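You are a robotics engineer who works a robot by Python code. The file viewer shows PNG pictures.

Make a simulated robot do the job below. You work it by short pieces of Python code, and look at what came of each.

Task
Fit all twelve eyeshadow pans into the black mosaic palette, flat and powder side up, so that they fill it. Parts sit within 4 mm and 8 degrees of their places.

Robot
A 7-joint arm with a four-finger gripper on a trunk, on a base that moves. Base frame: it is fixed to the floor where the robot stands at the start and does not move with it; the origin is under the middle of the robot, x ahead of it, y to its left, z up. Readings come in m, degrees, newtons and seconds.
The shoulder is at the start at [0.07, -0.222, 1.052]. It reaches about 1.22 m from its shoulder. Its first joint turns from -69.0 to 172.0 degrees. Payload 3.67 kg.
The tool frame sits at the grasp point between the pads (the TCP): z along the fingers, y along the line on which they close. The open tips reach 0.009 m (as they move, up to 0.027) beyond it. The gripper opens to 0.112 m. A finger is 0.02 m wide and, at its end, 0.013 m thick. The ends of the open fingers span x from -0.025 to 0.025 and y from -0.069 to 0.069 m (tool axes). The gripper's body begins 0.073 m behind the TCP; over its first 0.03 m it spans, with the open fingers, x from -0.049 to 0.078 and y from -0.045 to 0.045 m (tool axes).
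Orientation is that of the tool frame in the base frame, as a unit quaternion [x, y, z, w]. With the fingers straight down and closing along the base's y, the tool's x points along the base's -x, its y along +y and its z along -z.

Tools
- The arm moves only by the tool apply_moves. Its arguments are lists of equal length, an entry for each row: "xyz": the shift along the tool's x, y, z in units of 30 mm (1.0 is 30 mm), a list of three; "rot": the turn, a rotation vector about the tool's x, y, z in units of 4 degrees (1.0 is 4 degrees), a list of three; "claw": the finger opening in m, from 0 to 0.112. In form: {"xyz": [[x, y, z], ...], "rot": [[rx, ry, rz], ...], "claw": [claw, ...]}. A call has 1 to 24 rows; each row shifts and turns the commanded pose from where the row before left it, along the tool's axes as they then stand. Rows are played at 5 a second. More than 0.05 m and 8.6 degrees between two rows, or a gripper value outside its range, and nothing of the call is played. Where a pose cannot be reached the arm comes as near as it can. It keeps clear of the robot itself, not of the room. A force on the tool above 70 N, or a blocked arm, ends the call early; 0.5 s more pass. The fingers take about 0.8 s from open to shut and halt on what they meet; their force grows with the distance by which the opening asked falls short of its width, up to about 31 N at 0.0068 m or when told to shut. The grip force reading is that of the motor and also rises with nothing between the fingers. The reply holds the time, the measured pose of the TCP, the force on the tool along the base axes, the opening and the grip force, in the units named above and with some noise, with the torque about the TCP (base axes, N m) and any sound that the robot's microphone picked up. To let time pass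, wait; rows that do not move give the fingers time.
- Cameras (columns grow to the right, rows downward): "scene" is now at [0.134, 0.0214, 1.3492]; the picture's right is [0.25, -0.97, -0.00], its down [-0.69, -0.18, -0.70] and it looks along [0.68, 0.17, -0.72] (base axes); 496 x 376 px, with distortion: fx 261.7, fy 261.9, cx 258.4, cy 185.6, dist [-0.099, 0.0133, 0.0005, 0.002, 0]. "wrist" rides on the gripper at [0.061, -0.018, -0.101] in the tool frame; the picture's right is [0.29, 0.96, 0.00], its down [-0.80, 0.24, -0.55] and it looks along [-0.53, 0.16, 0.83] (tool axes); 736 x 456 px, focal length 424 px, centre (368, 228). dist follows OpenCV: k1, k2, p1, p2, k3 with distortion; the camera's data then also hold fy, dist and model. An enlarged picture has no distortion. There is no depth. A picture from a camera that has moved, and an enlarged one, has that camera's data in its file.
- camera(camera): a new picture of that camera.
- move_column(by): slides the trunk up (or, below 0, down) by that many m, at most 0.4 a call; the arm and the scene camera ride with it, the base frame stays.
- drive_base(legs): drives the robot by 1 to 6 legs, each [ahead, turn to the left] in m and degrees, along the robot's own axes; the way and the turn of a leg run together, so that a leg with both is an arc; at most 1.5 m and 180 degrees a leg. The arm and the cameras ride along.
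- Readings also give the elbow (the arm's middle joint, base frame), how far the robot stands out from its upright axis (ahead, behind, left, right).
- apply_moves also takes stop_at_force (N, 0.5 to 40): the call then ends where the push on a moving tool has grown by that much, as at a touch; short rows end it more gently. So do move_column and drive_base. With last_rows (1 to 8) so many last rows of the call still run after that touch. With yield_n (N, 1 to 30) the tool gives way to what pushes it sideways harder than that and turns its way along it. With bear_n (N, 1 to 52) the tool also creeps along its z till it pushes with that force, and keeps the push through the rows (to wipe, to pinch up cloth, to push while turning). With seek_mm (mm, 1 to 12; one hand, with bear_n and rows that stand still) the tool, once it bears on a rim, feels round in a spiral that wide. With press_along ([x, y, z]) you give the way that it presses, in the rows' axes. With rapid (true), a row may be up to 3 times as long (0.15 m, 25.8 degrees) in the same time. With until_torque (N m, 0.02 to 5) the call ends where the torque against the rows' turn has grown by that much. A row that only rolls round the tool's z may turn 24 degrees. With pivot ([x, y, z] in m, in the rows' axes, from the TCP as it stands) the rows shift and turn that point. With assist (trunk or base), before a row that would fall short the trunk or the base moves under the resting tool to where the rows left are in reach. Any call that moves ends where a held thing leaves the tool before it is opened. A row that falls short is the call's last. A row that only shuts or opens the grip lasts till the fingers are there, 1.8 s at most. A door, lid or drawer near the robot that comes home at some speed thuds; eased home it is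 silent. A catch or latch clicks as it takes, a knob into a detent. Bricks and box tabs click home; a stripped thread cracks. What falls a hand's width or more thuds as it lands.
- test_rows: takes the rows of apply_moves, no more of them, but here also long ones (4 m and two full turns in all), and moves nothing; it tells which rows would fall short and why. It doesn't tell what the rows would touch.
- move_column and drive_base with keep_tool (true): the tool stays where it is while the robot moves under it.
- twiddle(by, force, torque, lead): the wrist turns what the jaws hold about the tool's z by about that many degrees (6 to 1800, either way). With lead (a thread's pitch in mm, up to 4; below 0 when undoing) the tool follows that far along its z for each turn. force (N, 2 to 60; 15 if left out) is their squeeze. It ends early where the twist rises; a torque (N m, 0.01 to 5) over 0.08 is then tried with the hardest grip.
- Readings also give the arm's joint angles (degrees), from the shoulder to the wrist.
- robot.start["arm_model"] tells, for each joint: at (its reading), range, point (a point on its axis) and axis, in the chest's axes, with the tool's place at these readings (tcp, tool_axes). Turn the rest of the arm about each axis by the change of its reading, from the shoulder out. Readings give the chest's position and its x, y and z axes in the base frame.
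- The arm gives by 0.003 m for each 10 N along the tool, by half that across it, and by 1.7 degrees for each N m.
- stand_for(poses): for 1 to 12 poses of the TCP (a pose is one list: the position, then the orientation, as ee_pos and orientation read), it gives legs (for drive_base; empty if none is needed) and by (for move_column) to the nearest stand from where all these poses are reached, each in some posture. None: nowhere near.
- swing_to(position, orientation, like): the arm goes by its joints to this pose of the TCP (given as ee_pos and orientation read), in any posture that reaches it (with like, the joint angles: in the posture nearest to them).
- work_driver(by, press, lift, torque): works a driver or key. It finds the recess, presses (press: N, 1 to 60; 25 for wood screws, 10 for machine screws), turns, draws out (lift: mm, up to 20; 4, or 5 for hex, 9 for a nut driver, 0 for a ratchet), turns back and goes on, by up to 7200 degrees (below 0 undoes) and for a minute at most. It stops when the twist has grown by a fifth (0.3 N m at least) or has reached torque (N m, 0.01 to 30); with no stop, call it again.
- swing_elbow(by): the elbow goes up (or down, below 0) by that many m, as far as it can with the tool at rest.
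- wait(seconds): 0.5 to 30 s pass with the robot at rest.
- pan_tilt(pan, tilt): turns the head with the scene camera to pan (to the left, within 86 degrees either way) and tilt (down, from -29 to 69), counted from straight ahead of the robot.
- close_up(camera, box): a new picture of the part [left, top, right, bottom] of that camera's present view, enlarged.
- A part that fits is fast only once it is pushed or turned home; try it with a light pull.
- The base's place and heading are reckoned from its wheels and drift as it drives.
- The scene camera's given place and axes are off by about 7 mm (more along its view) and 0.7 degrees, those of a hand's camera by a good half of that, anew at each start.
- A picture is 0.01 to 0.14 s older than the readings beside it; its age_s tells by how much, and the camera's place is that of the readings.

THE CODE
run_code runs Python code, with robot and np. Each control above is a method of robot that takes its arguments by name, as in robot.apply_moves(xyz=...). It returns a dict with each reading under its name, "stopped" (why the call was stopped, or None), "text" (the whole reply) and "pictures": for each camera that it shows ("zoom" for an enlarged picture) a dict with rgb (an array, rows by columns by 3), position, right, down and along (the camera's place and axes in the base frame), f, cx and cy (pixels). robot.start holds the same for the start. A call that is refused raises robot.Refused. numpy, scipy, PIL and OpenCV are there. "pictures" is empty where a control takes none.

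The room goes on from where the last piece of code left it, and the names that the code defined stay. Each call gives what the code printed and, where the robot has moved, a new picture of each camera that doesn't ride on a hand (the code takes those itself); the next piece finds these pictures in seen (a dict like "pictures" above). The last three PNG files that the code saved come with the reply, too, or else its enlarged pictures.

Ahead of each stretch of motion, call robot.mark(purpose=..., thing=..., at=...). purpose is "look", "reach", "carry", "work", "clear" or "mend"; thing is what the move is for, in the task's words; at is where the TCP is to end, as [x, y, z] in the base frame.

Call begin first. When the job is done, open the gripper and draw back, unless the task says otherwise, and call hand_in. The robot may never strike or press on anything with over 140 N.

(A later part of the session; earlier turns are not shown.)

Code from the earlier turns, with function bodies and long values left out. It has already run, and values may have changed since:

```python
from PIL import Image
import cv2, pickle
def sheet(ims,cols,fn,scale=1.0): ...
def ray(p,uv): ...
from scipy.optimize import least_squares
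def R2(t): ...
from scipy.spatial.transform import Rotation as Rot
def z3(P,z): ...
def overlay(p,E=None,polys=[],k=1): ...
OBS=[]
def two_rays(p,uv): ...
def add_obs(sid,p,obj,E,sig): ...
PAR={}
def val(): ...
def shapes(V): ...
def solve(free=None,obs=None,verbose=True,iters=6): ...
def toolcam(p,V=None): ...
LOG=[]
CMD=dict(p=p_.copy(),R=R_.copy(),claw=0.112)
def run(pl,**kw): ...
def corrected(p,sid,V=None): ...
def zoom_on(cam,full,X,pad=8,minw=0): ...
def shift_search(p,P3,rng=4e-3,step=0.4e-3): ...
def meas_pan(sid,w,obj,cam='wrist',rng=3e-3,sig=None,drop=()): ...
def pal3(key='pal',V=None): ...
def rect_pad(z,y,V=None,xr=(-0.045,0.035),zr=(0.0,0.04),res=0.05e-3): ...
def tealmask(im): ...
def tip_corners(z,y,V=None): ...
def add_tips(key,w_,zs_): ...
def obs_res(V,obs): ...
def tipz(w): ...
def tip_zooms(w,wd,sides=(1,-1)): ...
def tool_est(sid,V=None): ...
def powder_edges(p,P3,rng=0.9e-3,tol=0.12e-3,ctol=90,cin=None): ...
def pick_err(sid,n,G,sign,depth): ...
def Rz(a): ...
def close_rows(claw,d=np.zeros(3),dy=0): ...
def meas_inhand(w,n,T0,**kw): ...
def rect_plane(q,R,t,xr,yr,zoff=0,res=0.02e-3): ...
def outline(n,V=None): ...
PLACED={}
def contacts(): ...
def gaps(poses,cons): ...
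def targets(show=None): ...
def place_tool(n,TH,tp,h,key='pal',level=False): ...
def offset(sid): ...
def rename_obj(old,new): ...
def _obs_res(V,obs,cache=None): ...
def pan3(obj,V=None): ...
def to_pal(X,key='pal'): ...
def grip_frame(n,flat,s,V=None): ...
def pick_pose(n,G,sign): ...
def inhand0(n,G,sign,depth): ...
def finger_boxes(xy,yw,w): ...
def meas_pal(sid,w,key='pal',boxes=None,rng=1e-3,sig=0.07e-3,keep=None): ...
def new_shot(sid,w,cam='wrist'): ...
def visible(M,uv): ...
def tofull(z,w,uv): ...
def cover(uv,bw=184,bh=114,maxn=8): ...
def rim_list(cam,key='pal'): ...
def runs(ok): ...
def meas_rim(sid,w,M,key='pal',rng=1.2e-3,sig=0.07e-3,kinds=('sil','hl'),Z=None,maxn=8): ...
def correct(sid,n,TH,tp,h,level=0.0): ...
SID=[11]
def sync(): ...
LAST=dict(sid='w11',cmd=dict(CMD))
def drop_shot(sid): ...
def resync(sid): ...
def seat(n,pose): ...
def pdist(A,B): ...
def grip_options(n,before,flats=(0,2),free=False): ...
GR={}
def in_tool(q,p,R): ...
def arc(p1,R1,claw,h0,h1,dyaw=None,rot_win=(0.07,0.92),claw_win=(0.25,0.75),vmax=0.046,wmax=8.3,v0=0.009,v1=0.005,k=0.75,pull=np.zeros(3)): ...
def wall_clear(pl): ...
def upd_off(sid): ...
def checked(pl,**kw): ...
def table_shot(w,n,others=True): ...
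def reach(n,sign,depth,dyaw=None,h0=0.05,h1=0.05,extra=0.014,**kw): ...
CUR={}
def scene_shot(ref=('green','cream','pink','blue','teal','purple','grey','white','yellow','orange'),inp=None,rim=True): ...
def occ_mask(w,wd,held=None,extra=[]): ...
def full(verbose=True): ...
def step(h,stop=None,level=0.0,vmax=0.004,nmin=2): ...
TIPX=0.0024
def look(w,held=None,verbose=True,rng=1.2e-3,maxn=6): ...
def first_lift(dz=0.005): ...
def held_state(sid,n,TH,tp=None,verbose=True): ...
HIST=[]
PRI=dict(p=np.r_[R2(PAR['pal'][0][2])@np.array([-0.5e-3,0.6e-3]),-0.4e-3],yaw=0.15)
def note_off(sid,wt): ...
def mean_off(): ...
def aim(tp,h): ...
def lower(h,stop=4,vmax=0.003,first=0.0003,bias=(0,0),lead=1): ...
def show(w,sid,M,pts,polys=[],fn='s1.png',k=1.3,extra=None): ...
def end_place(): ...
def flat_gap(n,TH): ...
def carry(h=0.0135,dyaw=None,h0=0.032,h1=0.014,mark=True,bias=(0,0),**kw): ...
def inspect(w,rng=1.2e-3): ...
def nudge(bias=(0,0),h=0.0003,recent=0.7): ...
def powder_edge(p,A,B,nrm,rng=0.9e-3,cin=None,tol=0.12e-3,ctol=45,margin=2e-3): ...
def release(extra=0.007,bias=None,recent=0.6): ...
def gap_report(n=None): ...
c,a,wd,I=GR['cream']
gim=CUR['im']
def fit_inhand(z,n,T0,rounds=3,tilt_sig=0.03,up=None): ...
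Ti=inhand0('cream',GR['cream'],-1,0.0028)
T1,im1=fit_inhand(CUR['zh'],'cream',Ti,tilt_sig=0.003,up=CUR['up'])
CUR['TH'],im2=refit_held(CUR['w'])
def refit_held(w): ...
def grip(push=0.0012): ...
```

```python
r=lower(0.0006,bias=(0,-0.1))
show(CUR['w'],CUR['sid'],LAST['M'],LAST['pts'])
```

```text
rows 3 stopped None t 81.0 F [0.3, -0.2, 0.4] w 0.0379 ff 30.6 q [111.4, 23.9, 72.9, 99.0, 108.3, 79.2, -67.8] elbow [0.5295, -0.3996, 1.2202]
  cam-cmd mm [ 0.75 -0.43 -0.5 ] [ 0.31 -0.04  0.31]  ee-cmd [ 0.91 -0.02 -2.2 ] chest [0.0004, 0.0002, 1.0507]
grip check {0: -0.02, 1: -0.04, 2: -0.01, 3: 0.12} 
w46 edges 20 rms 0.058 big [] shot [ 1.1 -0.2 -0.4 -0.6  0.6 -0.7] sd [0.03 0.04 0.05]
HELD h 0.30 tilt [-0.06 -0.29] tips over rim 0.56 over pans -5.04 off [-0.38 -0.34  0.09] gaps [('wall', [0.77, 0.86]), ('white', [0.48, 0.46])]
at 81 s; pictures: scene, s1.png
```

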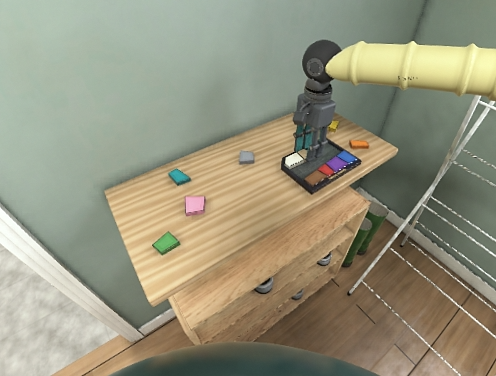

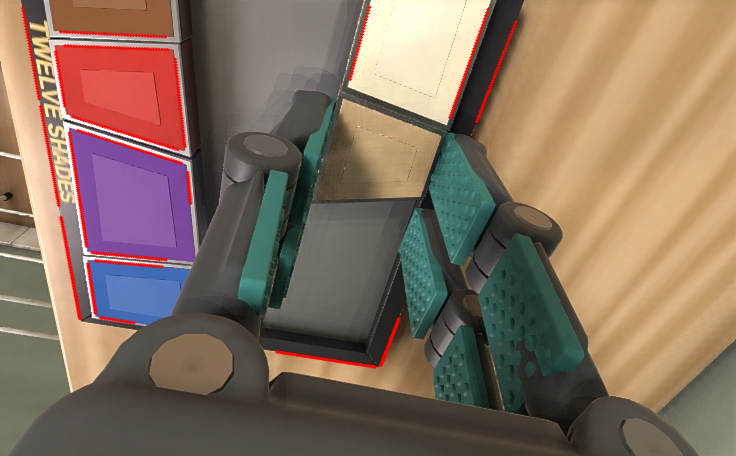

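```python
def table_shot(w,n,others=True):
    SID[0]+=1; sid='w%d'%SID[0]; new_shot(sid,w); PAR['shot_'+sid][2]=np.array([0.0015,0.0015,0.002,0.0012,0.0012,0.0012])
    P3=pan3(n); z=zoom_on('wrist',corrected(w,sid),P3,pad=16); zc=corrected(z,sid); d=shift_search(zc,P3,4e-3); PAR['shot_'+sid][0][3:]-=d
    for rng in (1.2e-3,0.7e-3,0.4e-3):
        OBS[:]=[o for o in OBS if o['shot']!=sid]; zc=corrected(z,sid); E=powder_edges(zc,pan3(n),rng=rng,tol=0.08e-3); add_obs(sid,z,n,E,0.05e-3)
        solve(['shot_'+sid,n],[o for o in OBS if o['obj']==n],verbose=False)
    mine=[o for o in OBS if o['shot']==sid]; print(sid,'edges',len(mine),'res',np.round(obs_res(val(),mine).ravel()*1000,2),'shot',np.round(PAR['shot_'+sid][0]*1000,1))
    return sid,overlay(z,E)
r=release(bias=(-0.2,0.05)); end_place()
show(CUR['w'],CUR['sid'],LAST['M'],LAST['pts'],fn='s2.png')
if abs(LOG[-1]['r']['contact_force'][2])<2.5:
    r=reach('yellow',1,0.0026,dyaw=-149,h0=0.04,h1=0.045)
    sheet([CUR['w']['rgb'],CUR['im']],2,'s1.png')
```

```text
rows 3 stopped None t 81.9 F [-0.4, -0.3, -0.7] w 0.0445 ff 0.0 q [111.4, 23.9, 72.9, 98.9, 108.3, 79.2, -67.8] elbow [0.5283, -0.3993, 1.222]
  cam-cmd mm [ 0.62 -0.39 -0.58] [0.33 0.02 0.27]  ee-cmd [ 1.94 -0.52 -0.5 ] chest [0.0004, 0.0002, 1.0507]
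in hand: turn [0.25 0.03 0.13] shift [-0.56 -0.52  0.77] maxres 0.01 {0: 41, 1: 40, 2: 24, 3: 38}
w47 edges 24 rms 0.052 big [] shot [ 1.1 -0.9  1.  -0.7  1.   0.2] sd [0.03 0.03 0.05]
fit rms 0.062 {'dp': [2.08], 'rimdz': [2.883], 'floordz': [8.356], 'palgeo': [172.881, 120.937, 18.361, 8.486]} [172.77 120.75]
off target [-0.07 -0.47 -0.07]
[('cream', 'wall', [0.87, 0.89]), ('cream', 'white', [0.74, 0.63])]
rows 22 wall clearance 78 mm every row is in reach
rows 22 stopped None t 86.7 F [0.1, 1.0, 0.4] w 0.0539 ff 0.0 q [116.0, 15.2, 54.9, 73.7, 123.3, 73.0, 56.8] elbow [0.536, -0.3282, 1.2558]
  cam-cmd mm [ 3.94  1.1  -0.92] [ 0.23 -0.17  0.16]  ee-cmd [ 0.5   0.62 -1.31] chest [0.0003, -0.0003, 1.0505]
w48 edges 4 res [-0.05 -0.03  0.08 -0.   -0.03 -0.01  0.02  0.06] shot [-0.6 -0.5 -0.2 -2.2 -0.3 -0.7]
to correct [-1.58 -0.79  0.49] 0.01
at 87 s; pictures: scene, s2.png, s1.png
```

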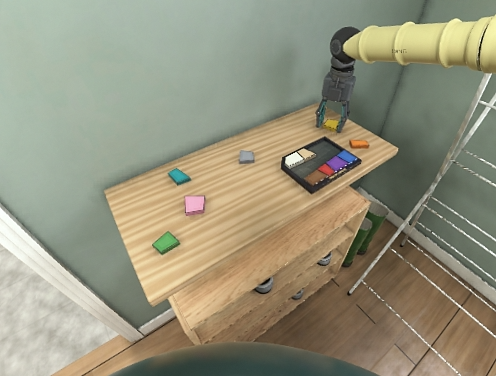

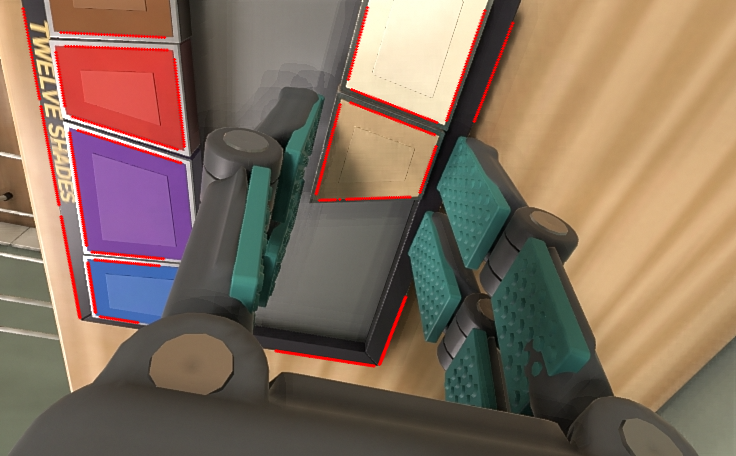

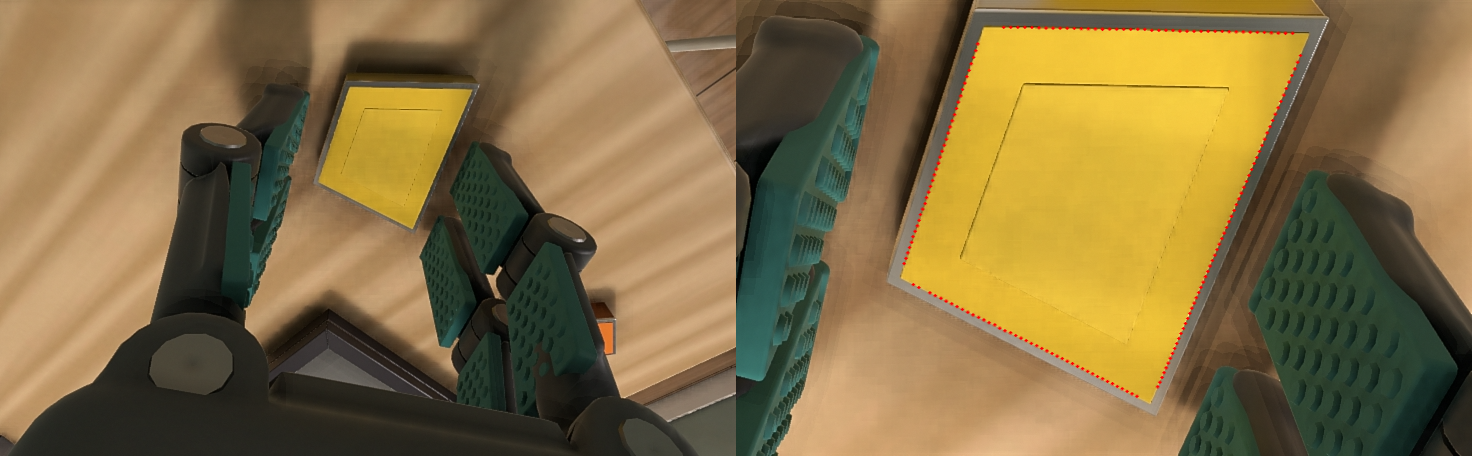

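```python
full(); GR['yellow']=grip_frame('yellow',2,0.013)
r=grip(); gim=CUR['im']
if CUR['flat']<0.3 and CUR['fitres']<0.1:
    sid=carry(dyaw=152,bias=(0.5,-0.3),h0=0.034,h1=0.014,rot_win=(0.07,0.95))
    show(CUR['w'],sid,LAST['M'],LAST['pts'],extra=CUR['im'])
else: Image.fromarray(gim).save('s1.png')
```

```text
fit rms 0.062 {'dp': [2.063], 'rimdz': [2.942], 'floordz': [8.413], 'palgeo': [172.913, 120.955, 18.366, 8.488]} [172.67 120.66]
rows 3 stopped None t 87.9 F [-0.1, 0.5, 0.1] w 0.0406 ff 30.2 q [116.1, 15.3, 54.9, 74.1, 123.3, 72.9, 57.0] elbow [0.5354, -0.33, 1.2564]
  cam-cmd mm [ 1.7   1.23 -0.52] [ 0.39 -0.11  0.15]  ee-cmd [ 1.96 -0.16 -2.26] chest [0.0001, -0.0002, 1.0505]
in hand: turn [-0.29 -0.25  0.03] shift [ 0.8  -0.1   0.73] maxres 0.05 {0: 34, 1: 42, 2: 53, 3: 38}
flat edge ends (x,y) mm [[-12.21, 20.13], [44.56, 20.16]] angle 0.03
real depth 4.21 planned width 40.5 pad plane 20.10
planned gaps yellow [('grey', [0.96, 0.91]), ('teal', [0.98, 0.94]), ('wall', [0.45, 0.49]), ('cream', [0.78, 0.77]), ('green', [1.07, 0.99])] min all 0.2
rows 22 wall clearance 78 mm every row is in reach
rows 22 stopped None t 92.7 F [0.0, -1.2, -0.8] w 0.0408 ff 30.8 q [111.3, 25.4, 73.3, 94.6, 109.0, 81.4, -76.5] elbow [0.5245, -0.4141, 1.2188]
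  cam-cmd mm [-0.09  0.44 -0.38] [0.5  0.24 0.43]  ee-cmd [ 1.41 -0.65 -0.43] chest [0.0001, -0.0003, 1.0505]
grip check {0: -0.03, 1: 0.12, 2: -0.08, 3: 0.14} 
w49 edges 14 rms 0.031 big [] shot [-0.4 -0.5 -1.3  0.2 -0.2 -0.2] sd [0.05 0.05 0.07]
HELD h 14.07 tilt [-0.17 -0.55] tips over rim 14.88 over pans 9.41 off [ 0.04 -0.34  0.13] gaps [('wall', [0.73, 0.89]), ('cream', [0.69, 0.76])]
at 93 s; pictures: scene, s1.png
```

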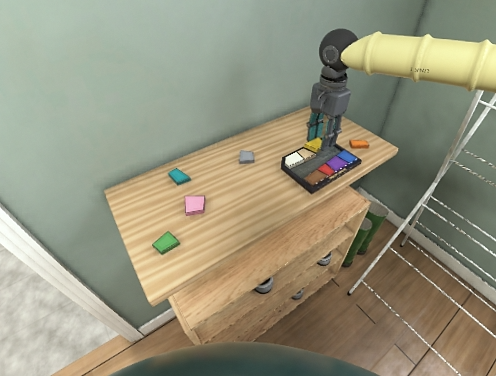

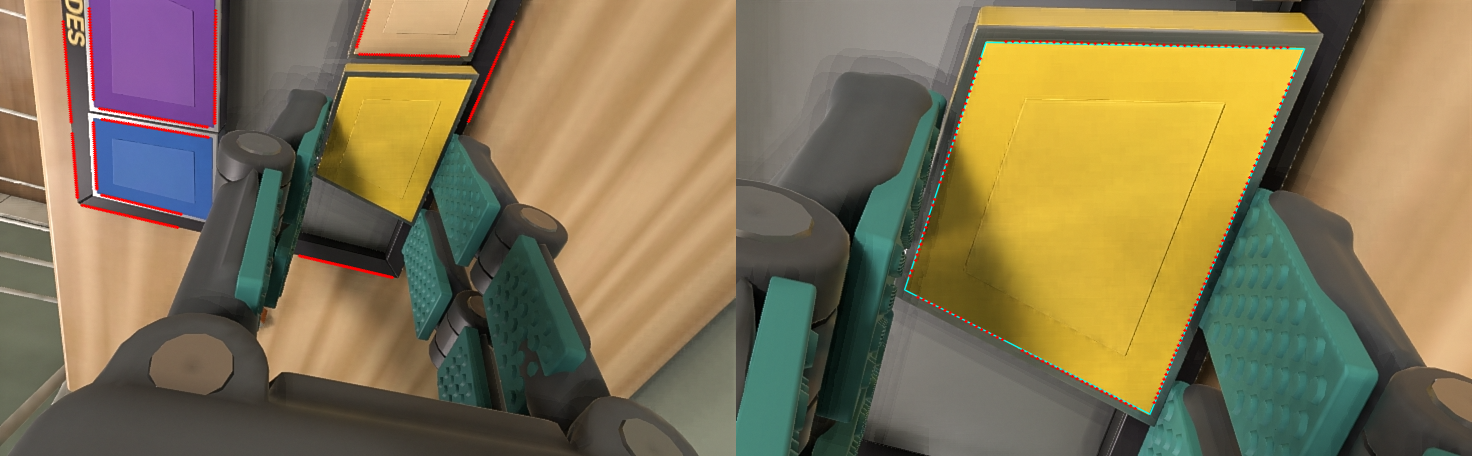

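```python
def min_gap():
    n=CUR['n']; cons=[c for c in contacts() if (c[0]==n and (c[2]=='wall' or c[2] in PLACED)) or (c[2]==n and c[0] in PLACED)]; d=dict(PLACED); d[n]=CUR['state'][0]; return gaps(d,cons).min()*1000
r=lower(0.0062,bias=(0.4,-0.35))
if r['stopped'] is None and min_gap()>0.3 and CUR['gripok']:
    r=lower(0.0005,bias=(-0.05,-0.1))
show(CUR['w'],CUR['sid'],LAST['M'],LAST['pts'])
```

```text
rows 4 stopped None t 93.9 F [-0.6, -0.3, -0.1] w 0.0408 ff 29.7 q [110.9, 25.5, 73.0, 94.8, 108.5, 80.9, -76.3] elbow [0.5236, -0.4142, 1.2106]
  cam-cmd mm [ 0.04 -0.38 -0.22] [0.37 0.12 0.39]  ee-cmd [ 1.68 -2.52 -0.85] chest [0.0001, -0.0003, 1.0505]
grip check {0: -0.02, 1: 0.12, 2: -0.08, 3: 0.14} 
w50 edges 14 rms 0.025 big [] shot [ 0.9  0.4 -0.8 -0.2  0.2 -0.5] sd [0.05 0.05 0.07]
HELD h 6.21 tilt [-0.24 -0.49] tips over rim 7.09 over pans 1.62 off [ 0.35 -0.93  0.04] gaps [('wall', [1.35, 1.44]), ('cream', [0.89, 0.89])]
rows 3 stopped None t 94.9 F [0.3, 0.4, -0.3] w 0.0408 ff 29.6 q [110.6, 25.4, 72.8, 94.9, 108.2, 80.5, -76.2] elbow [0.5276, -0.4101, 1.2097]
  cam-cmd mm [ 0.48 -0.32 -1.48] [0.32 0.19 0.41]  ee-cmd [ 1.76 -1.15 -1.75] chest [0.0002, -0.0003, 1.0505]
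grip check {0: -0.02, 1: 0.12, 2: -0.03, 3: 0.13} 
w51 edges 13 rms 0.020 big [] shot [ 1.7 -0.9 -0.2 -0.5  0.3  1. ] sd [0.07 0.07 0.08]
HELD h 0.75 tilt [-0.24 -0.49] tips over rim 1.63 over pans -3.84 off [-0.07 -0.02  0.07] gaps [('wall', [0.44, 0.55]), ('cream', [0.72, 0.73])]
at 95 s; pictures: scene, s1.png
```

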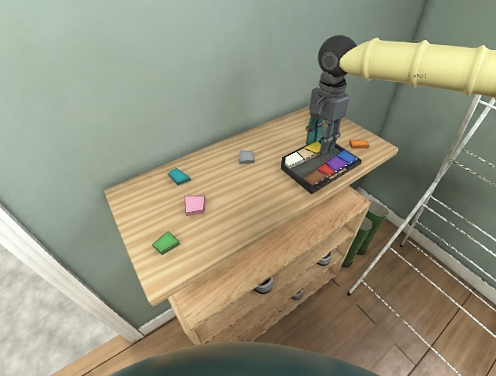

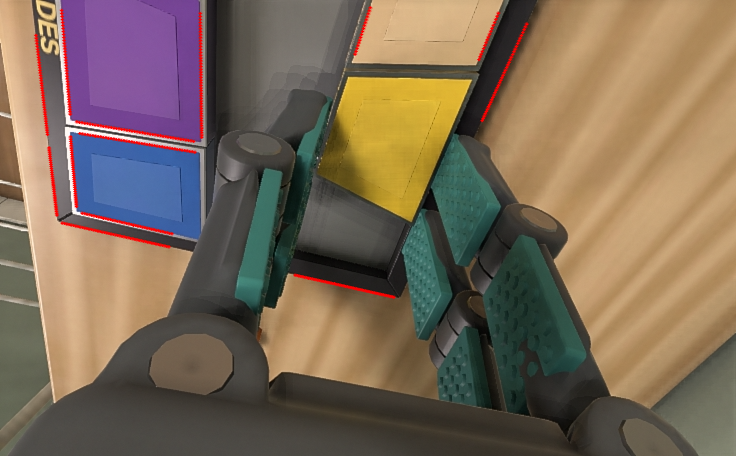

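```python
r=release(); end_place()
show(CUR['w'],CUR['sid'],LAST['M'],LAST['pts'],fn='s2.png')
GR['green']=grip_frame('green',0,0.0327); print(GR['green'][2:]); targets('green')
if abs(LOG[-1]['r']['contact_force'][2])<2.5:
    r=reach('green',-1,0.003,dyaw=103)
    sheet([CUR['w']['rgb'],CUR['im']],2,'s1.png')
```

```text
rows 1 stopped None t 95.7 F [-0.1, 1.2, -0.1] w 0.0476 ff 0.1 q [110.6, 25.3, 72.8, 94.9, 108.3, 80.5, -76.2] elbow [0.5276, -0.4101, 1.2097]
  cam-cmd mm [ 0.82  0.31 -1.4 ] [0.46 0.16 0.38]  ee-cmd [ 0.76 -1.15 -2.25] chest [0.0001, -0.0002, 1.0505]
in hand: turn [ 1.09 -1.27  0.02] shift [-0.37 -0.62 -0.25] maxres 0.05 {0: 32, 1: 30, 2: 61, 3: 42}
w52 edges 19 rms 0.056 big [('yellow@in', 1, [0.08, 0.28])] shot [ 0.2 -0.2  0.1 -1.   0.5  0.8] sd [0.04 0.04 0.05]
fit rms 0.061 {'dp': [2.074], 'rimdz': [2.977], 'floordz': [8.439], 'palgeo': [172.941, 120.992, 18.38, 8.464]} [172.8  120.74]
off target [-0.24 -0.14  0.31]
[('yellow', 'wall', [0.43, 0.78]), ('yellow', 'cream', [0.39, 0.56])]
(np.float64(0.04268980760612657), {'contact': np.float64(-0.005009743420247071), 'com': np.float64(-0.011789803139387428), 'support': (-0.0327, np.float64(0.0065360879205951725)), 'vertex': np.float64(0.00404461447573904)})
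planned gaps green [('teal', [1.02, 0.85]), ('wall', [1.12, 1.13]), ('wall', [0.59, 0.6]), ('yellow', [1.26, 1.01])] min all 0.2
rows 17 wall clearance 164 mm every row is in reach
rows 17 stopped None t 99.6 F [-0.5, 0.6, -0.4] w 0.0564 ff 0.0 q [108.7, -4.1, 88.3, 115.4, 105.4, 79.3, -125.5] elbow [0.5612, -0.1471, 1.2128]
  cam-cmd mm [-1.76 -0.41  0.17] [ 0.24 -0.23  0.18]  ee-cmd [-1.35 -0.14 -0.14] chest [0.0001, -0.0001, 1.05]
w53 edges 4 res [-0.05  0.02  0.05 -0.01  0.01 -0.04  0.01  0.03] shot [-0.3  0.5  0.2  0.8 -1.4 -0.6]
to correct [ 0.89  1.74 -0.52] 0.04
at 100 s; pictures: scene, s2.png, s1.png
```

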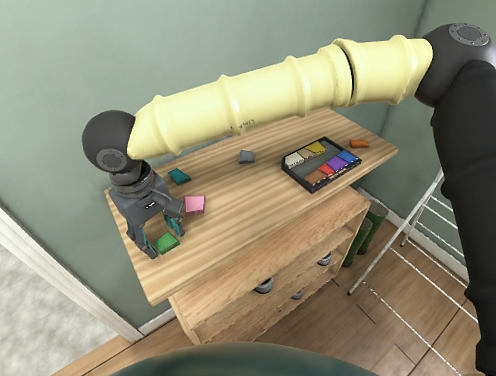

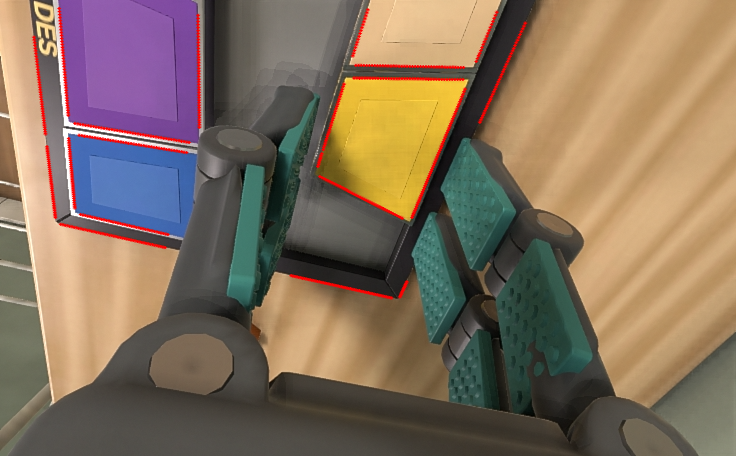

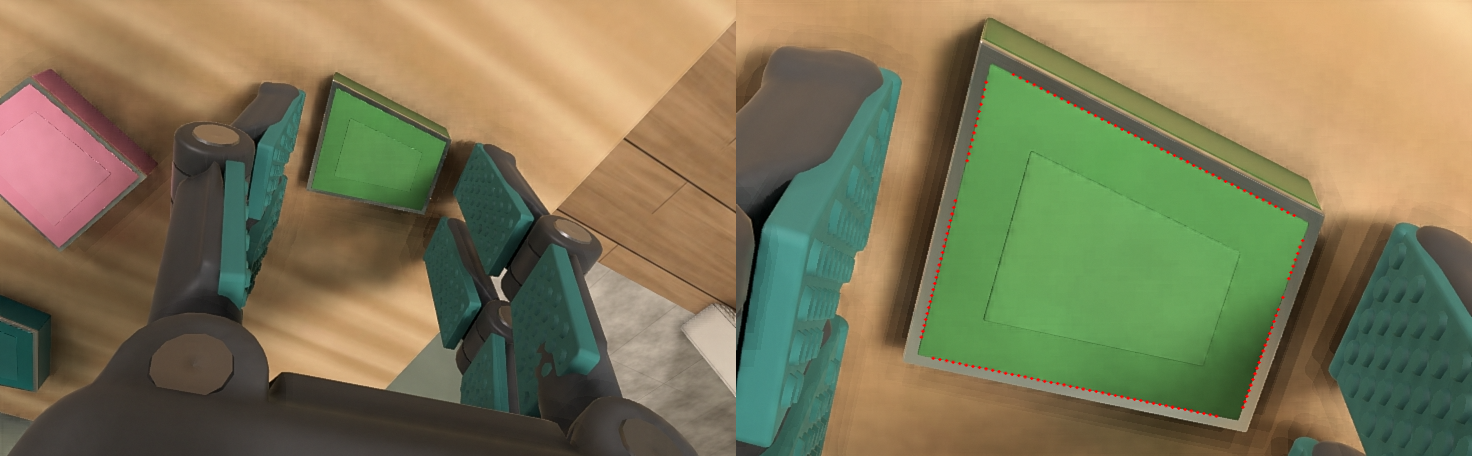

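```python
def scene_view(fn='s2.png',box=[278,133,366,197],k=2.2):
    z=robot.close_up(camera='scene',box=box)['pictures']['zoom']; Image.fromarray(cv2.resize(z['rgb'],None,fx=k,fy=k,interpolation=cv2.INTER_CUBIC)).save(fn); return z
scene_view()
r=grip(); Image.fromarray(CUR['im']).save('s1.png')
```

```text
rows 3 stopped None t 100.8 F [-0.4, -1.0, 0.4] w 0.0427 ff 30.5 q [108.6, -4.3, 88.3, 115.1, 105.4, 79.3, -125.6] elbow [0.5557, -0.1483, 1.2138]
  cam-cmd mm [-1.31 -0.42  0.22] [ 0.11 -0.12  0.17]  ee-cmd [-1.16 -0.62 -0.12] chest [0.0001, -0.0, 1.05]
in hand: turn [-0.02  0.14  0.25] shift [0.03 0.23 0.31] maxres 0.01 {0: 39, 1: 45, 2: 28, 3: 44}
flat edge ends (x,y) mm [[32.82, -21.01], [-6.41, -21.19]] angle 0.25
real depth 5.03 planned width 42.7 pad plane 21.15
at 101 s; pictures: scene, s2.png, s1.png
```

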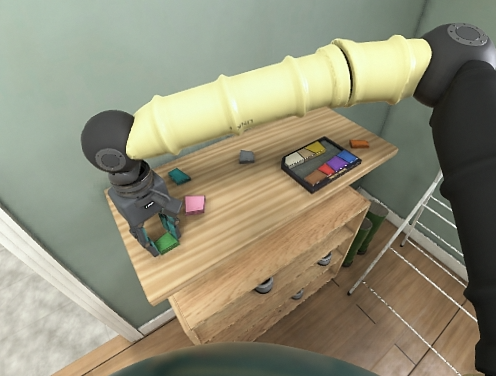

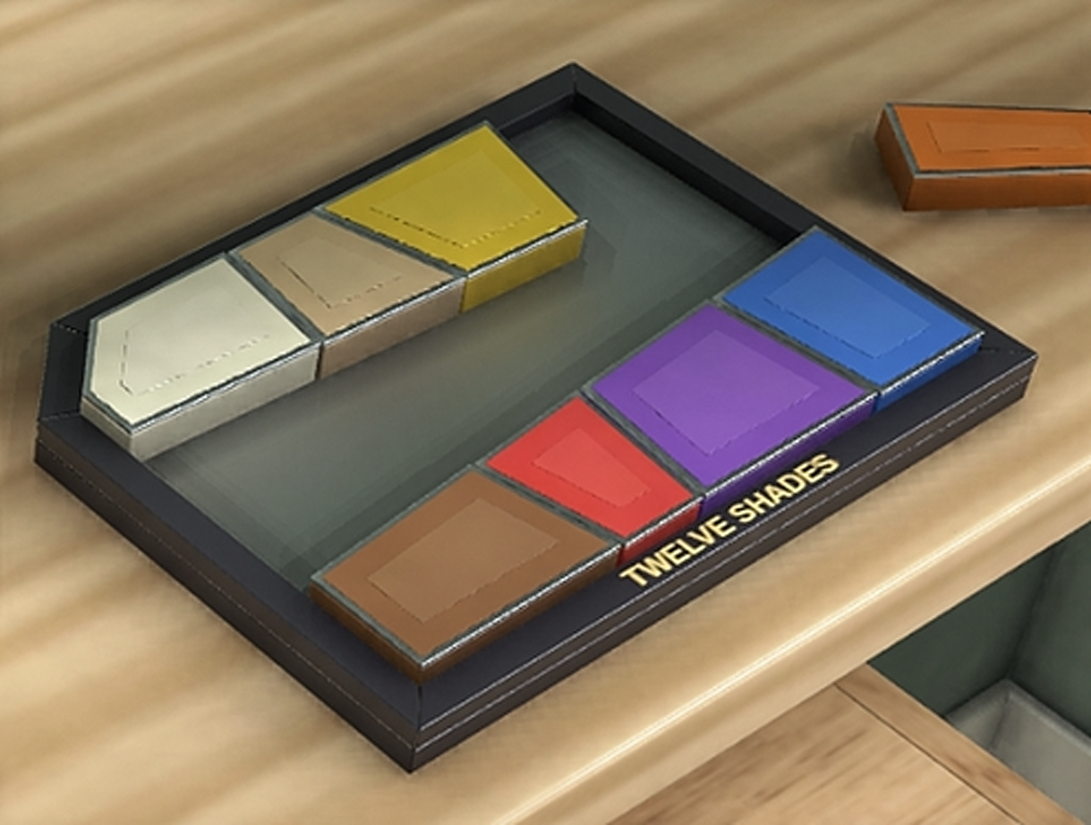

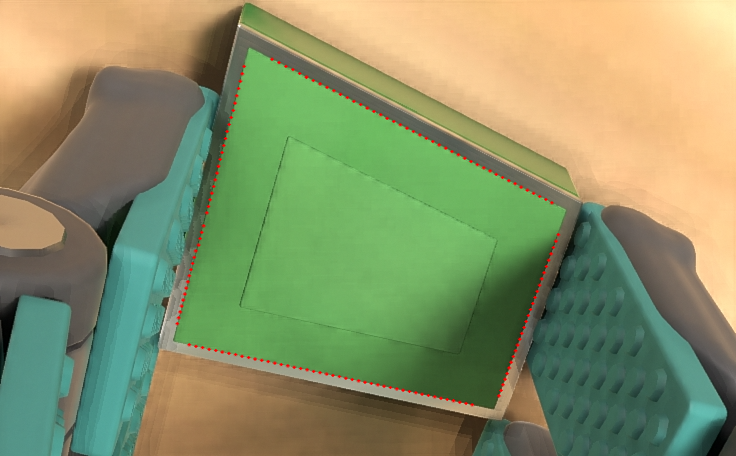

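```python
def first_lift(dz=0.005):
    n=CUR['n']; TF=meas_inhand(CUR['w'],n,CUR['TH'])[0]; TG=targets(); pt,Rt=place_tool(n,CUR['TH'],TG[n],0.0)
    robot.mark(purpose='carry',thing=n+' eyeshadow pan',at=pt.tolist())
    r,w=run(([CMD['p']+[0,0,dz/2],CMD['p']+[0,0,dz],CMD['p']+[0,0,dz]],[CMD['R']]*3,[CMD['claw']]*3))
    TH2,im,zh=meas_inhand(w,n,TF); CUR.update(im=im,w=w)
    ch=np.linalg.norm(Rot.from_matrix(TH2[0]@TF[0].T).as_rotvec(degrees=True)); print('turned in the fingers by %.2f'%ch); return ch
if first_lift()<0.35:
    sid=carry(dyaw=-106,bias=(0.2,-0.3),h0=0.030,h1=0.014,mark=False)
    show(CUR['w'],sid,LAST['M'],LAST['pts'],extra=CUR['im'])
else: Image.fromarray(CUR['im']).save('s1.png')
```

```text
in hand: turn [0.11 0.03 0.03] shift [ 0.01 -0.01 -0.04] maxres 0.01 {0: 36, 1: 45, 2: 27, 3: 43}
rows 3 stopped None t 101.5 F [-0.6, 0.2, 0.5] w 0.0427 ff 30.1 q [108.8, -4.2, 88.6, 115.0, 105.7, 79.6, -125.7] elbow [0.561, -0.1464, 1.2174]
  cam-cmd mm [-1.13 -0.73 -0.53] [ 0.23 -0.23  0.11]  ee-cmd [-0.36 -2.52 -1.12] chest [0.0001, -0.0, 1.05]
in hand: turn [0.03 0.01 0.01] shift [ 0.   -0.01 -0.01] maxres 0.01 {0: 35, 1: 45, 2: 28, 3: 43}
turned in the fingers by 0.03
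planned gaps green [('teal', [1.02, 0.85]), ('wall', [1.12, 1.13]), ('wall', [0.59, 0.6]), ('yellow', [1.26, 1.01])] min all 0.2
rows 19 wall clearance 166 mm every row is in reach
rows 19 stopped None t 105.8 F [0.5, -0.6, -0.9] w 0.0427 ff 30.5 q [111.1, 26.3, 72.3, 91.7, 108.6, 81.3, -76.8] elbow [0.5239, -0.4217, 1.2117]
  cam-cmd mm [-0.8   1.05 -1.64] [ 0.5  -0.24  0.09]  ee-cmd [ 1.34 -1.   -2.95] chest [0.0001, -0.0002, 1.0504]
grip check {0: 0.04, 1: 0.01, 2: -0.09, 3: 0.01} 
w54 edges 12 rms 0.030 big [] shot [-0.5 -0.8  0.9 -0.   0.6  0.6] sd [0.06 0.07 0.08]
HELD h 13.10 tilt [-0.19 -0.58] tips over rim 13.19 over pans 7.73 off [-1.55  0.77 -0.21] gaps [('wall', [2.75, 2.6]), ('wall', [-0.12, -0.22]), ('yellow', [-0.34, -0.78])]
at 106 s; pictures: scene, s1.png
```

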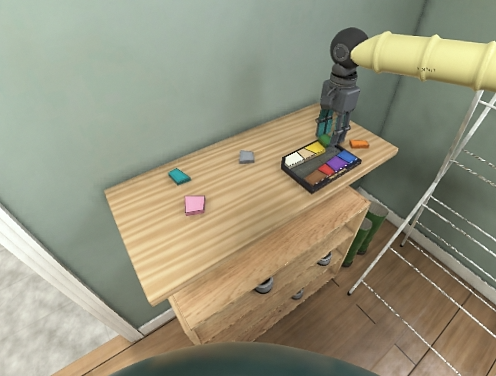

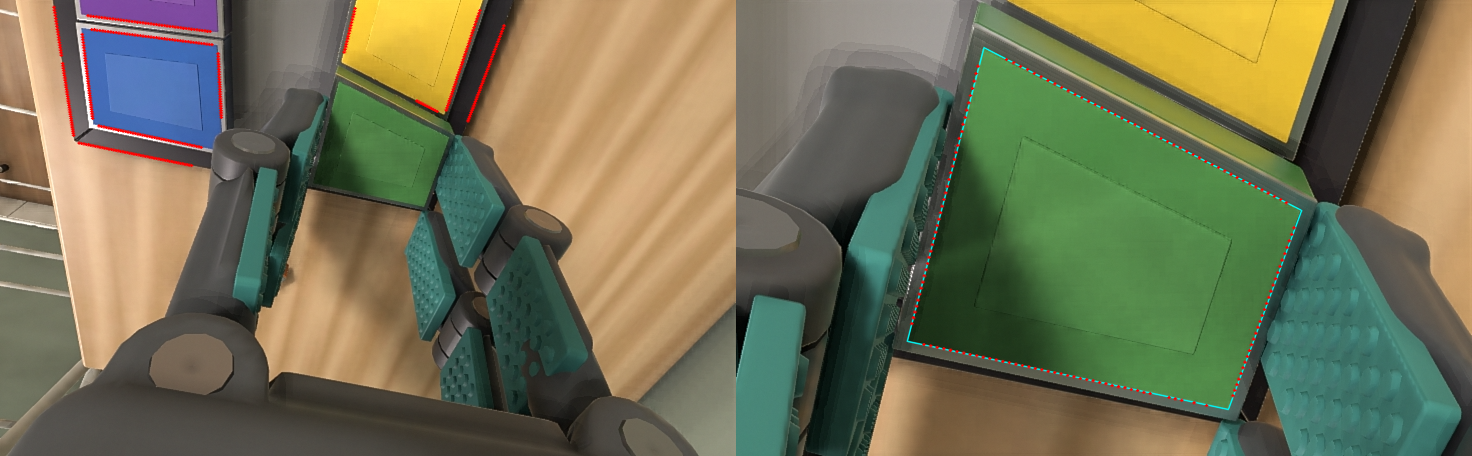

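```python
PRI['w']=0.5
r=lower(0.0062,bias=(0.3,-0.45))
if r['stopped'] is None and min_gap()>0.3 and CUR['gripok']:
    r=lower(0.0005,bias=(-0.1,-0.05))
show(CUR['w'],CUR['sid'],LAST['M'],LAST['pts'])
```

```text
rows 4 stopped None t 107.2 F [-0.2, 0.0, -0.4] w 0.0427 ff 30.1 q [110.7, 26.4, 72.0, 91.9, 108.3, 80.9, -76.8] elbow [0.5243, -0.4225, 1.2106]
  cam-cmd mm [-0.45  1.46 -0.75] [ 0.46 -0.28  0.05]  ee-cmd [ 0.1   0.63 -1.42] chest [0.0002, -0.0002, 1.0504]
grip check {0: 0.04, 1: 0.02, 2: -0.09, 3: 0.01} 
w55 edges 13 rms 0.030 big [] shot [-0.3 -1.8  0.5 -0.4 -0.3  0.3] sd [0.05 0.05 0.08]
HELD h 6.56 tilt [-0.29 -0.55] tips over rim 6.68 over pans 1.22 off [-0.26 -0.34 -0.19] gaps [('wall', [1.45, 1.32]), ('wall', [0.98, 0.89]), ('yellow', [1.14, 0.72])]
rows 3 stopped stopped in row 3: the force on the tool changed by as much as was asked; the commanded pose now lies on the row's line, as far along as the tool got t 108.4 F [0.5, 0.1, 0.3] w 0.0427 ff 30.4 q [110.6, 26.3, 72.0, 91.7, 108.2, 80.8, -77.3] elbow [0.5259, -0.4218, 1.2104]
  cam-cmd mm [0.07 2.07 2.52] [ 0.57 -0.21  0.51]  ee-cmd [1.07 1.78 2.56] chest [0.0001, -0.0003, 1.0504]
grip check {0: 0.04, 1: 0.0, 2: -0.11, 3: 0.02} 
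w56 edges 12 rms 0.029 big [] shot [-0.8 -1.3 -1.4 -0.1 -0.4  0.9] sd [0.06 0.07 0.08]
HELD h 4.57 tilt [-0.19 -0.63] tips over rim 4.63 over pans -0.84 off [-0.19  0.81  0.27] gaps [('wall', [1.21, 1.42]), ('wall', [-0.29, -0.15]), ('yellow', [0.81, 0.73])]
at 108 s; pictures: scene, s1.png
```

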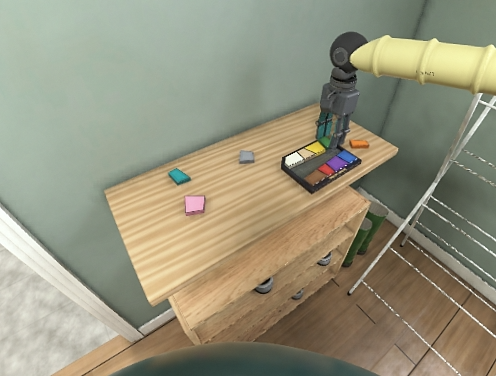

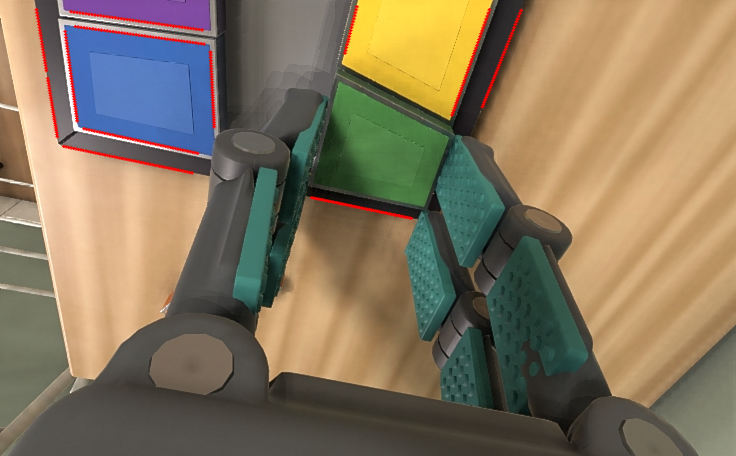

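```python
note_off(CUR['sid'],1.5)
print([np.round(np.r_[h[0][:2]@R2(PAR['pal'][0][2]),h[0][2]]*1000,2).tolist() for h in HIST])
r=lower(0.0006,bias=(-0.1,-0.55),first=-0.0005)
show(CUR['w'],CUR['sid'],LAST['M'],LAST['pts'])
```

```text
[[-1.71, 0.79, -1.09], [-1.36, 0.4, -0.48], [-1.11, 1.28, -0.66]]
rows 3 stopped None t 109.3 F [-0.3, 1.2, -0.6] w 0.0427 ff 30.2 q [110.4, 26.4, 71.9, 91.9, 108.0, 80.6, -77.3] elbow [0.5279, -0.4236, 1.2059]
  cam-cmd mm [ 1.42 -0.52 -2.  ] [ 0.48 -0.34  0.46]  ee-cmd [ 1.69 -0.07 -1.62] chest [0.0001, -0.0003, 1.0504]
grip check {0: 0.04, 1: 0.0, 2: -0.11, 3: 0.02} 
w57 edges 12 rms 0.019 big [] shot [-0.6 -0.6  1.5 -1.2  1.4  1.5] sd [0.06 0.06 0.08]
HELD h 0.72 tilt [-0.28 -0.55] tips over rim 0.85 over pans -4.62 off [ 0.64 -0.56  0.26] gaps [('wall', [0.38, 0.59]), ('wall', [1.09, 1.23]), ('yellow', [1.93, 1.83])]
at 109 s; pictures: scene, s1.png
```

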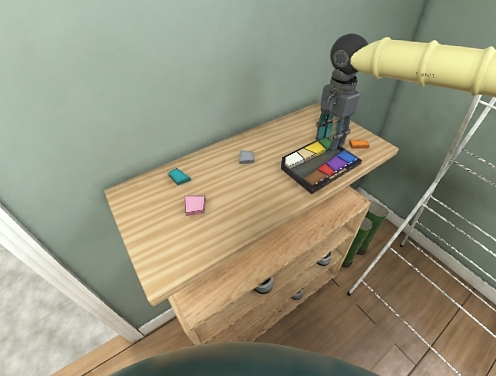

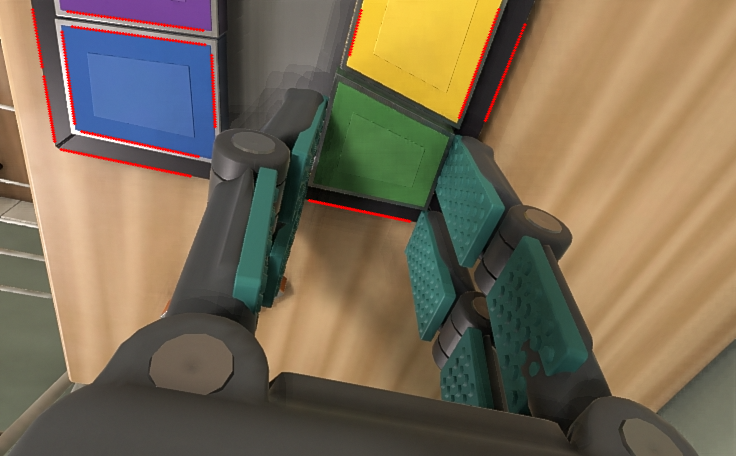

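```python
r=nudge(bias=(0.2,0.2),h=0.0005)
show(CUR['w'],CUR['sid'],LAST['M'],LAST['pts'])
```

```text
rows 2 stopped None t 109.8 F [0.2, -0.3, 0.1] w 0.0427 ff 30.2 q [110.4, 26.4, 71.8, 91.9, 108.1, 80.5, -76.8] elbow [0.5279, -0.4236, 1.2059]
  cam-cmd mm [ 0.05 -0.78 -0.49] [ 0.49 -0.26  0.22]  ee-cmd [ 1.75  0.48 -1.23] chest [0.0002, -0.0002, 1.0504]
grip check {0: 0.04, 1: 0.0, 2: -0.11, 3: 0.01} 
w58 edges 12 rms 0.019 big [] shot [-0.  -1.1 -0.2 -0.   1.5 -0.1] sd [0.06 0.06 0.08]
HELD h 0.49 tilt [-0.23 -0.59] tips over rim 0.57 over pans -4.89 off [ 0.27  0.05 -0.27] gaps [('wall', [0.96, 0.76]), ('wall', [0.61, 0.48]), ('yellow', [1.6, 1.11])]
at 110 s; pictures: scene, s1.png
```

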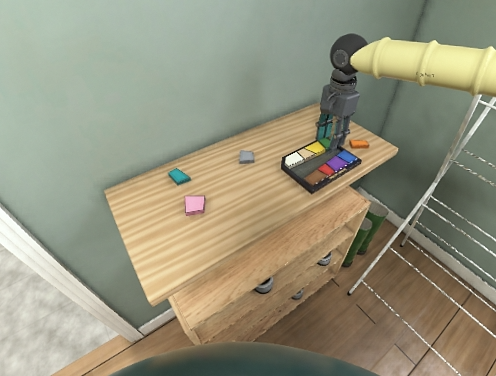

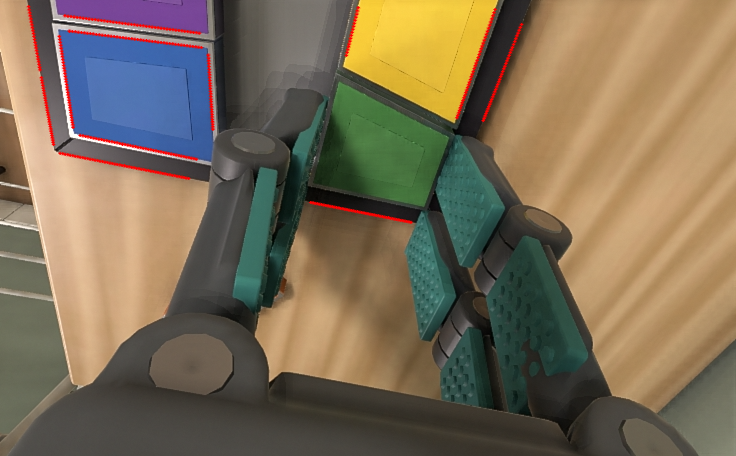

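```python
r=release(); end_place()
show(CUR['w'],CUR['sid'],LAST['M'],LAST['pts'],fn='s2.png')
GR['teal']=grip_frame('teal',0,0.0178); print(GR['teal'][2:]); targets('teal')
if abs(LOG[-1]['r']['contact_force'][2])<2.5:
    r=reach('teal',-1,0.0021,dyaw=107)
    sheet([CUR['w']['rgb'],CUR['im']],2,'s1.png')
```

```text
rows 1 stopped None t 110.4 F [-0.2, 0.3, 0.6] w 0.0496 ff 0.1 q [110.4, 26.4, 71.8, 91.9, 108.1, 80.5, -76.8] elbow [0.5279, -0.4236, 1.2059]
  cam-cmd mm [ 0.24 -1.13 -0.81] [ 0.52 -0.26  0.22]  ee-cmd [ 1.95  0.18 -1.53] chest [0.0001, -0.0002, 1.0504]
in hand: turn [ 0.58 -0.89  0.48] shift [ 0.1  -0.05  0.06] maxres 0.01 {0: 39, 1: 44, 2: 22, 3: 43}
w59 edges 17 rms 0.027 big [] shot [ 0.2 -1.4  0.3 -0.1  1.6  0. ] sd [0.04 0.05 0.06]
fit rms 0.059 {'dp': [2.041], 'rimdz': [2.974], 'floordz': [8.418], 'palgeo': [172.964, 121.031, 18.393, 8.44]} [172.55 120.55]
off target [ 0.47 -0.06 -0.72]
[('green', 'wall', [1.03, 0.5]), ('green', 'wall', [0.92, 0.56]), ('green', 'yellow', [1.8, 0.98])]
(np.float64(0.03352218099161206), {'contact': np.float64(-0.005005085026128905), 'com': np.float64(0.013614009859924035), 'support': (-0.0178, np.float64(0.03957033183884158)), 'vertex': np.float64(-0.00467616690340728)})
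planned gaps teal [('grey', [0.71, 0.89]), ('purple', [0.83, 0.73]), ('blue', [1.19, 0.95]), ('wall', [0.84, 0.64]), ('yellow', [1.01, 0.9]), ('green', [0.81, 1.02])] min all 0.2
rows 17 wall clearance 41 mm every row is in reach
rows 17 stopped None t 114.3 F [0.2, -0.5, 0.0] w 0.0496 ff 0.2 q [105.5, -4.1, 85.4, 94.3, 104.8, 83.2, -148.4] elbow [0.5684, -0.149, 1.1855]
  cam-cmd mm [-1.35 -0.31  2.67] [-0.   -0.21  0.4 ]  ee-cmd [-1.03  0.27  0.94] chest [0.0001, -0.0, 1.0504]
w60 edges 4 res [-0.01 -0.05  0.01  0.03 -0.06 -0.01  0.03  0.  ] shot [-0.5  0.5  0.6  1.1 -0.6 -1. ]
to correct [ 0.05  1.75 -2.63] -0.23
at 114 s; pictures: scene, s2.png, s1.png
```

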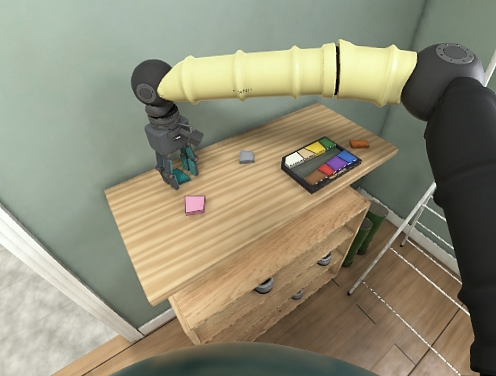

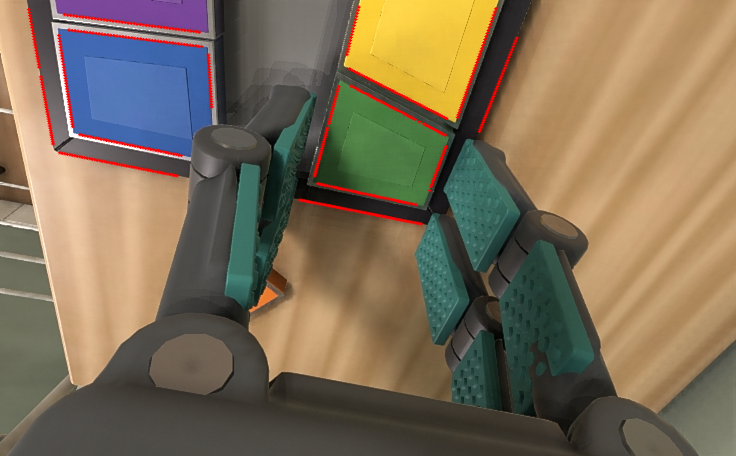

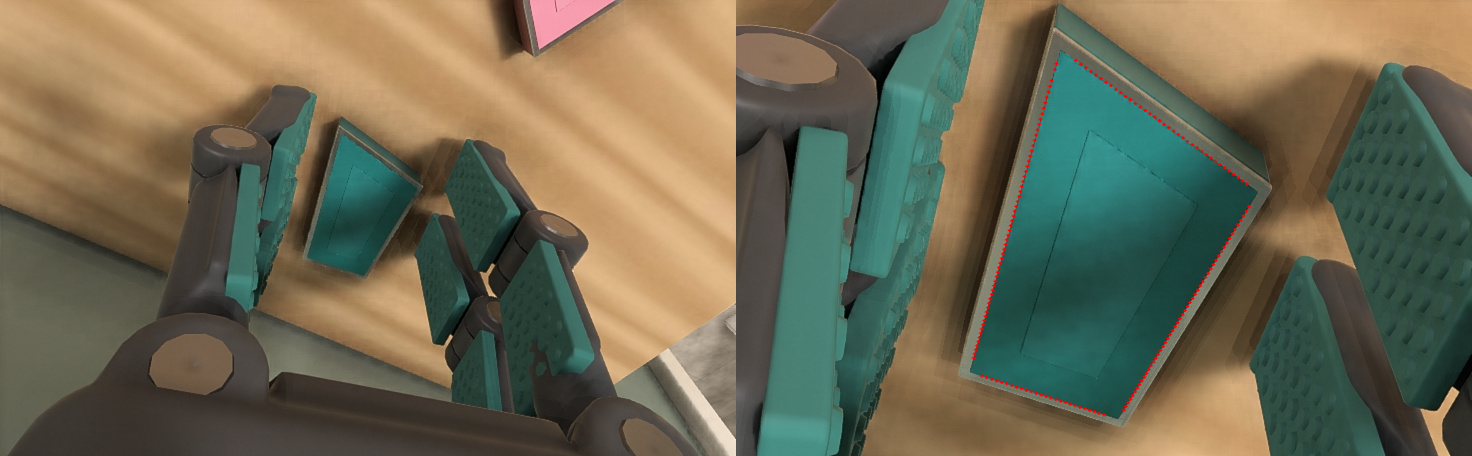

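```python
full(); GR['teal']=grip_frame('teal',0,0.016); print(GR['teal'][2:])
r=grip(); gim=CUR['im']
if CUR['fitres']<0.1:
    ch=first_lift(); sheet([gim,CUR['im']],2,'s1.png')
else: Image.fromarray(gim).save('s1.png')
```

```text
fit rms 0.059 {'dp': [2.017], 'rimdz': [2.956], 'floordz': [8.4], 'palgeo': [172.962, 121.032, 18.394, 8.439]} [172.36 120.39]
(np.float64(0.03316687199558307), {'contact': np.float64(0.005074164190439986), 'com': np.float64(0.015406993485142526), 'support': (-0.016, np.float64(0.04137458019695618)), 'vertex': np.float64(-0.0029021684737842992)})
rows 3 stopped None t 115.6 F [-0.3, -0.4, 0.9] w 0.0332 ff 30.4 q [105.4, -4.1, 85.2, 94.5, 104.7, 83.0, -147.6] elbow [0.5672, -0.1434, 1.1816]
  cam-cmd mm [-1.49 -0.87  2.09] [ 0.02 -0.15  0.14]  ee-cmd [ 0.2  -1.17  1.64] chest [0.0001, -0.0, 1.0504]
in hand: turn [-0.07  0.03  0.17] shift [-0.6   0.13 -0.2 ] maxres 0.05 {0: 62, 1: 26, 2: 51, 3: 37}
flat edge ends (x,y) mm [[15.45, -16.35], [-41.93, -16.52]] angle 0.17
real depth 4.69 planned width 33.2 pad plane 16.40
in hand: turn [ 0.11 -0.02  0.01] shift [0.   0.   0.01] maxres 0.04 {0: 61, 1: 26, 2: 51, 3: 37}
rows 3 stopped None t 116.3 F [-0.5, 0.1, -1.0] w 0.0332 ff 30.6 q [105.7, -4.1, 85.5, 94.5, 105.0, 83.3, -147.6] elbow [0.5663, -0.1488, 1.1881]
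  cam-cmd mm [-1.72 -1.15  1.62] [ 0.03 -0.29  0.21]  ee-cmd [-1.2  -1.37  1.34] chest [-0.0, -0.0, 1.0504]
in hand: turn [0.02 0.01 0.  ] shift [-0. -0.  0.] maxres 0.04 {0: 61, 1: 26, 2: 51, 3: 37}
turned in the fingers by 0.03
at 116 s; pictures: scene, s1.png
```

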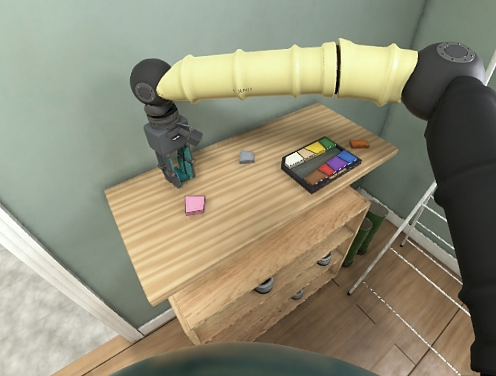

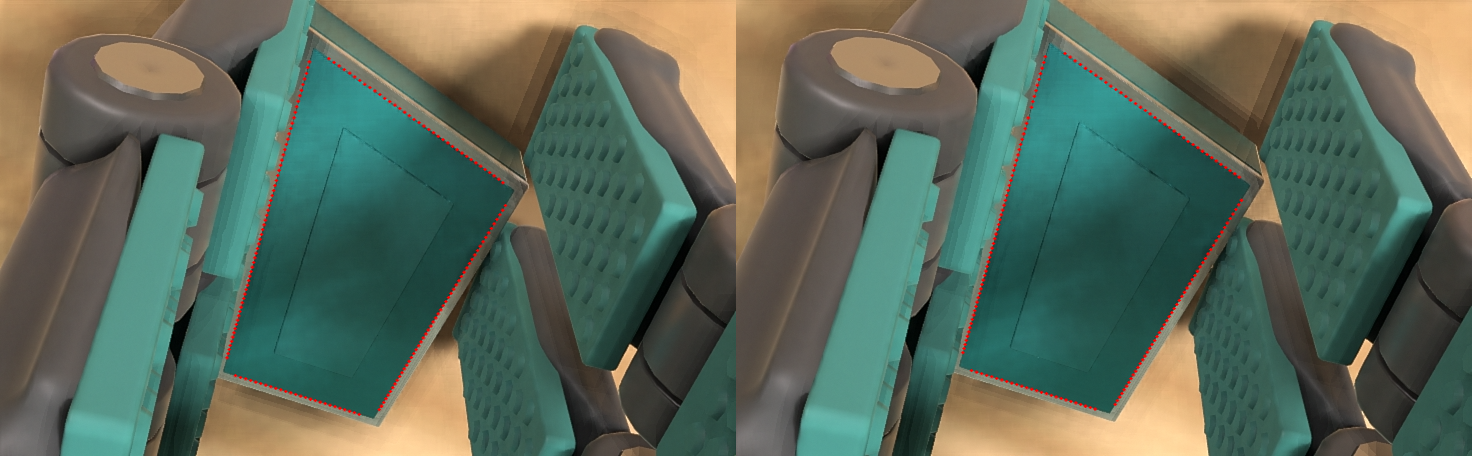

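```python
sid=carry(dyaw=-98,bias=(-6,-0.1),h0=0.030,h1=0.014,mark=False)
show(CUR['w'],sid,LAST['M'],LAST['pts'],extra=CUR['im'])
```

```text
planned gaps teal [('grey', [0.7, 0.89]), ('purple', [0.84, 0.73]), ('blue', [1.2, 0.96]), ('wall', [0.84, 0.64]), ('yellow', [1.01, 0.91]), ('green', [0.82, 1.03])] min all 0.2
rows 16 wall clearance 42 mm every row is in reach
rows 16 stopped None t 119.9 F [-0.8, -1.1, -0.7] w 0.0332 ff 30.6 q [112.3, 29.4, 73.0, 100.6, 108.1, 81.0, -79.5] elbow [0.5103, -0.4465, 1.2208]
  cam-cmd mm [-1.05  0.22 -1.43] [ 0.27 -0.15  0.42]  ee-cmd [ 1.38  0.53 -1.4 ] chest [0.0002, -0.0005, 1.0509]
grip check {0: -0.04, 1: -0.01, 2: 0.01, 3: 0.04} 
w61 edges 19 rms 0.040 big [] shot [-0.  -0.5  0.2  0.7  0.6  1. ] sd [0.04 0.05 0.05]
HELD h 13.72 tilt [-0.19 -0.35] tips over rim 14.35 over pans 8.90 off [-5.99 -0.26  0.11] gaps [('purple', [1.06, 0.99]), ('blue', [1.46, 1.29]), ('wall', [6.8, 6.66]), ('yellow', [1.6, 1.51]), ('green', [1.45, 1.74])]
at 120 s; pictures: scene, s1.png
```

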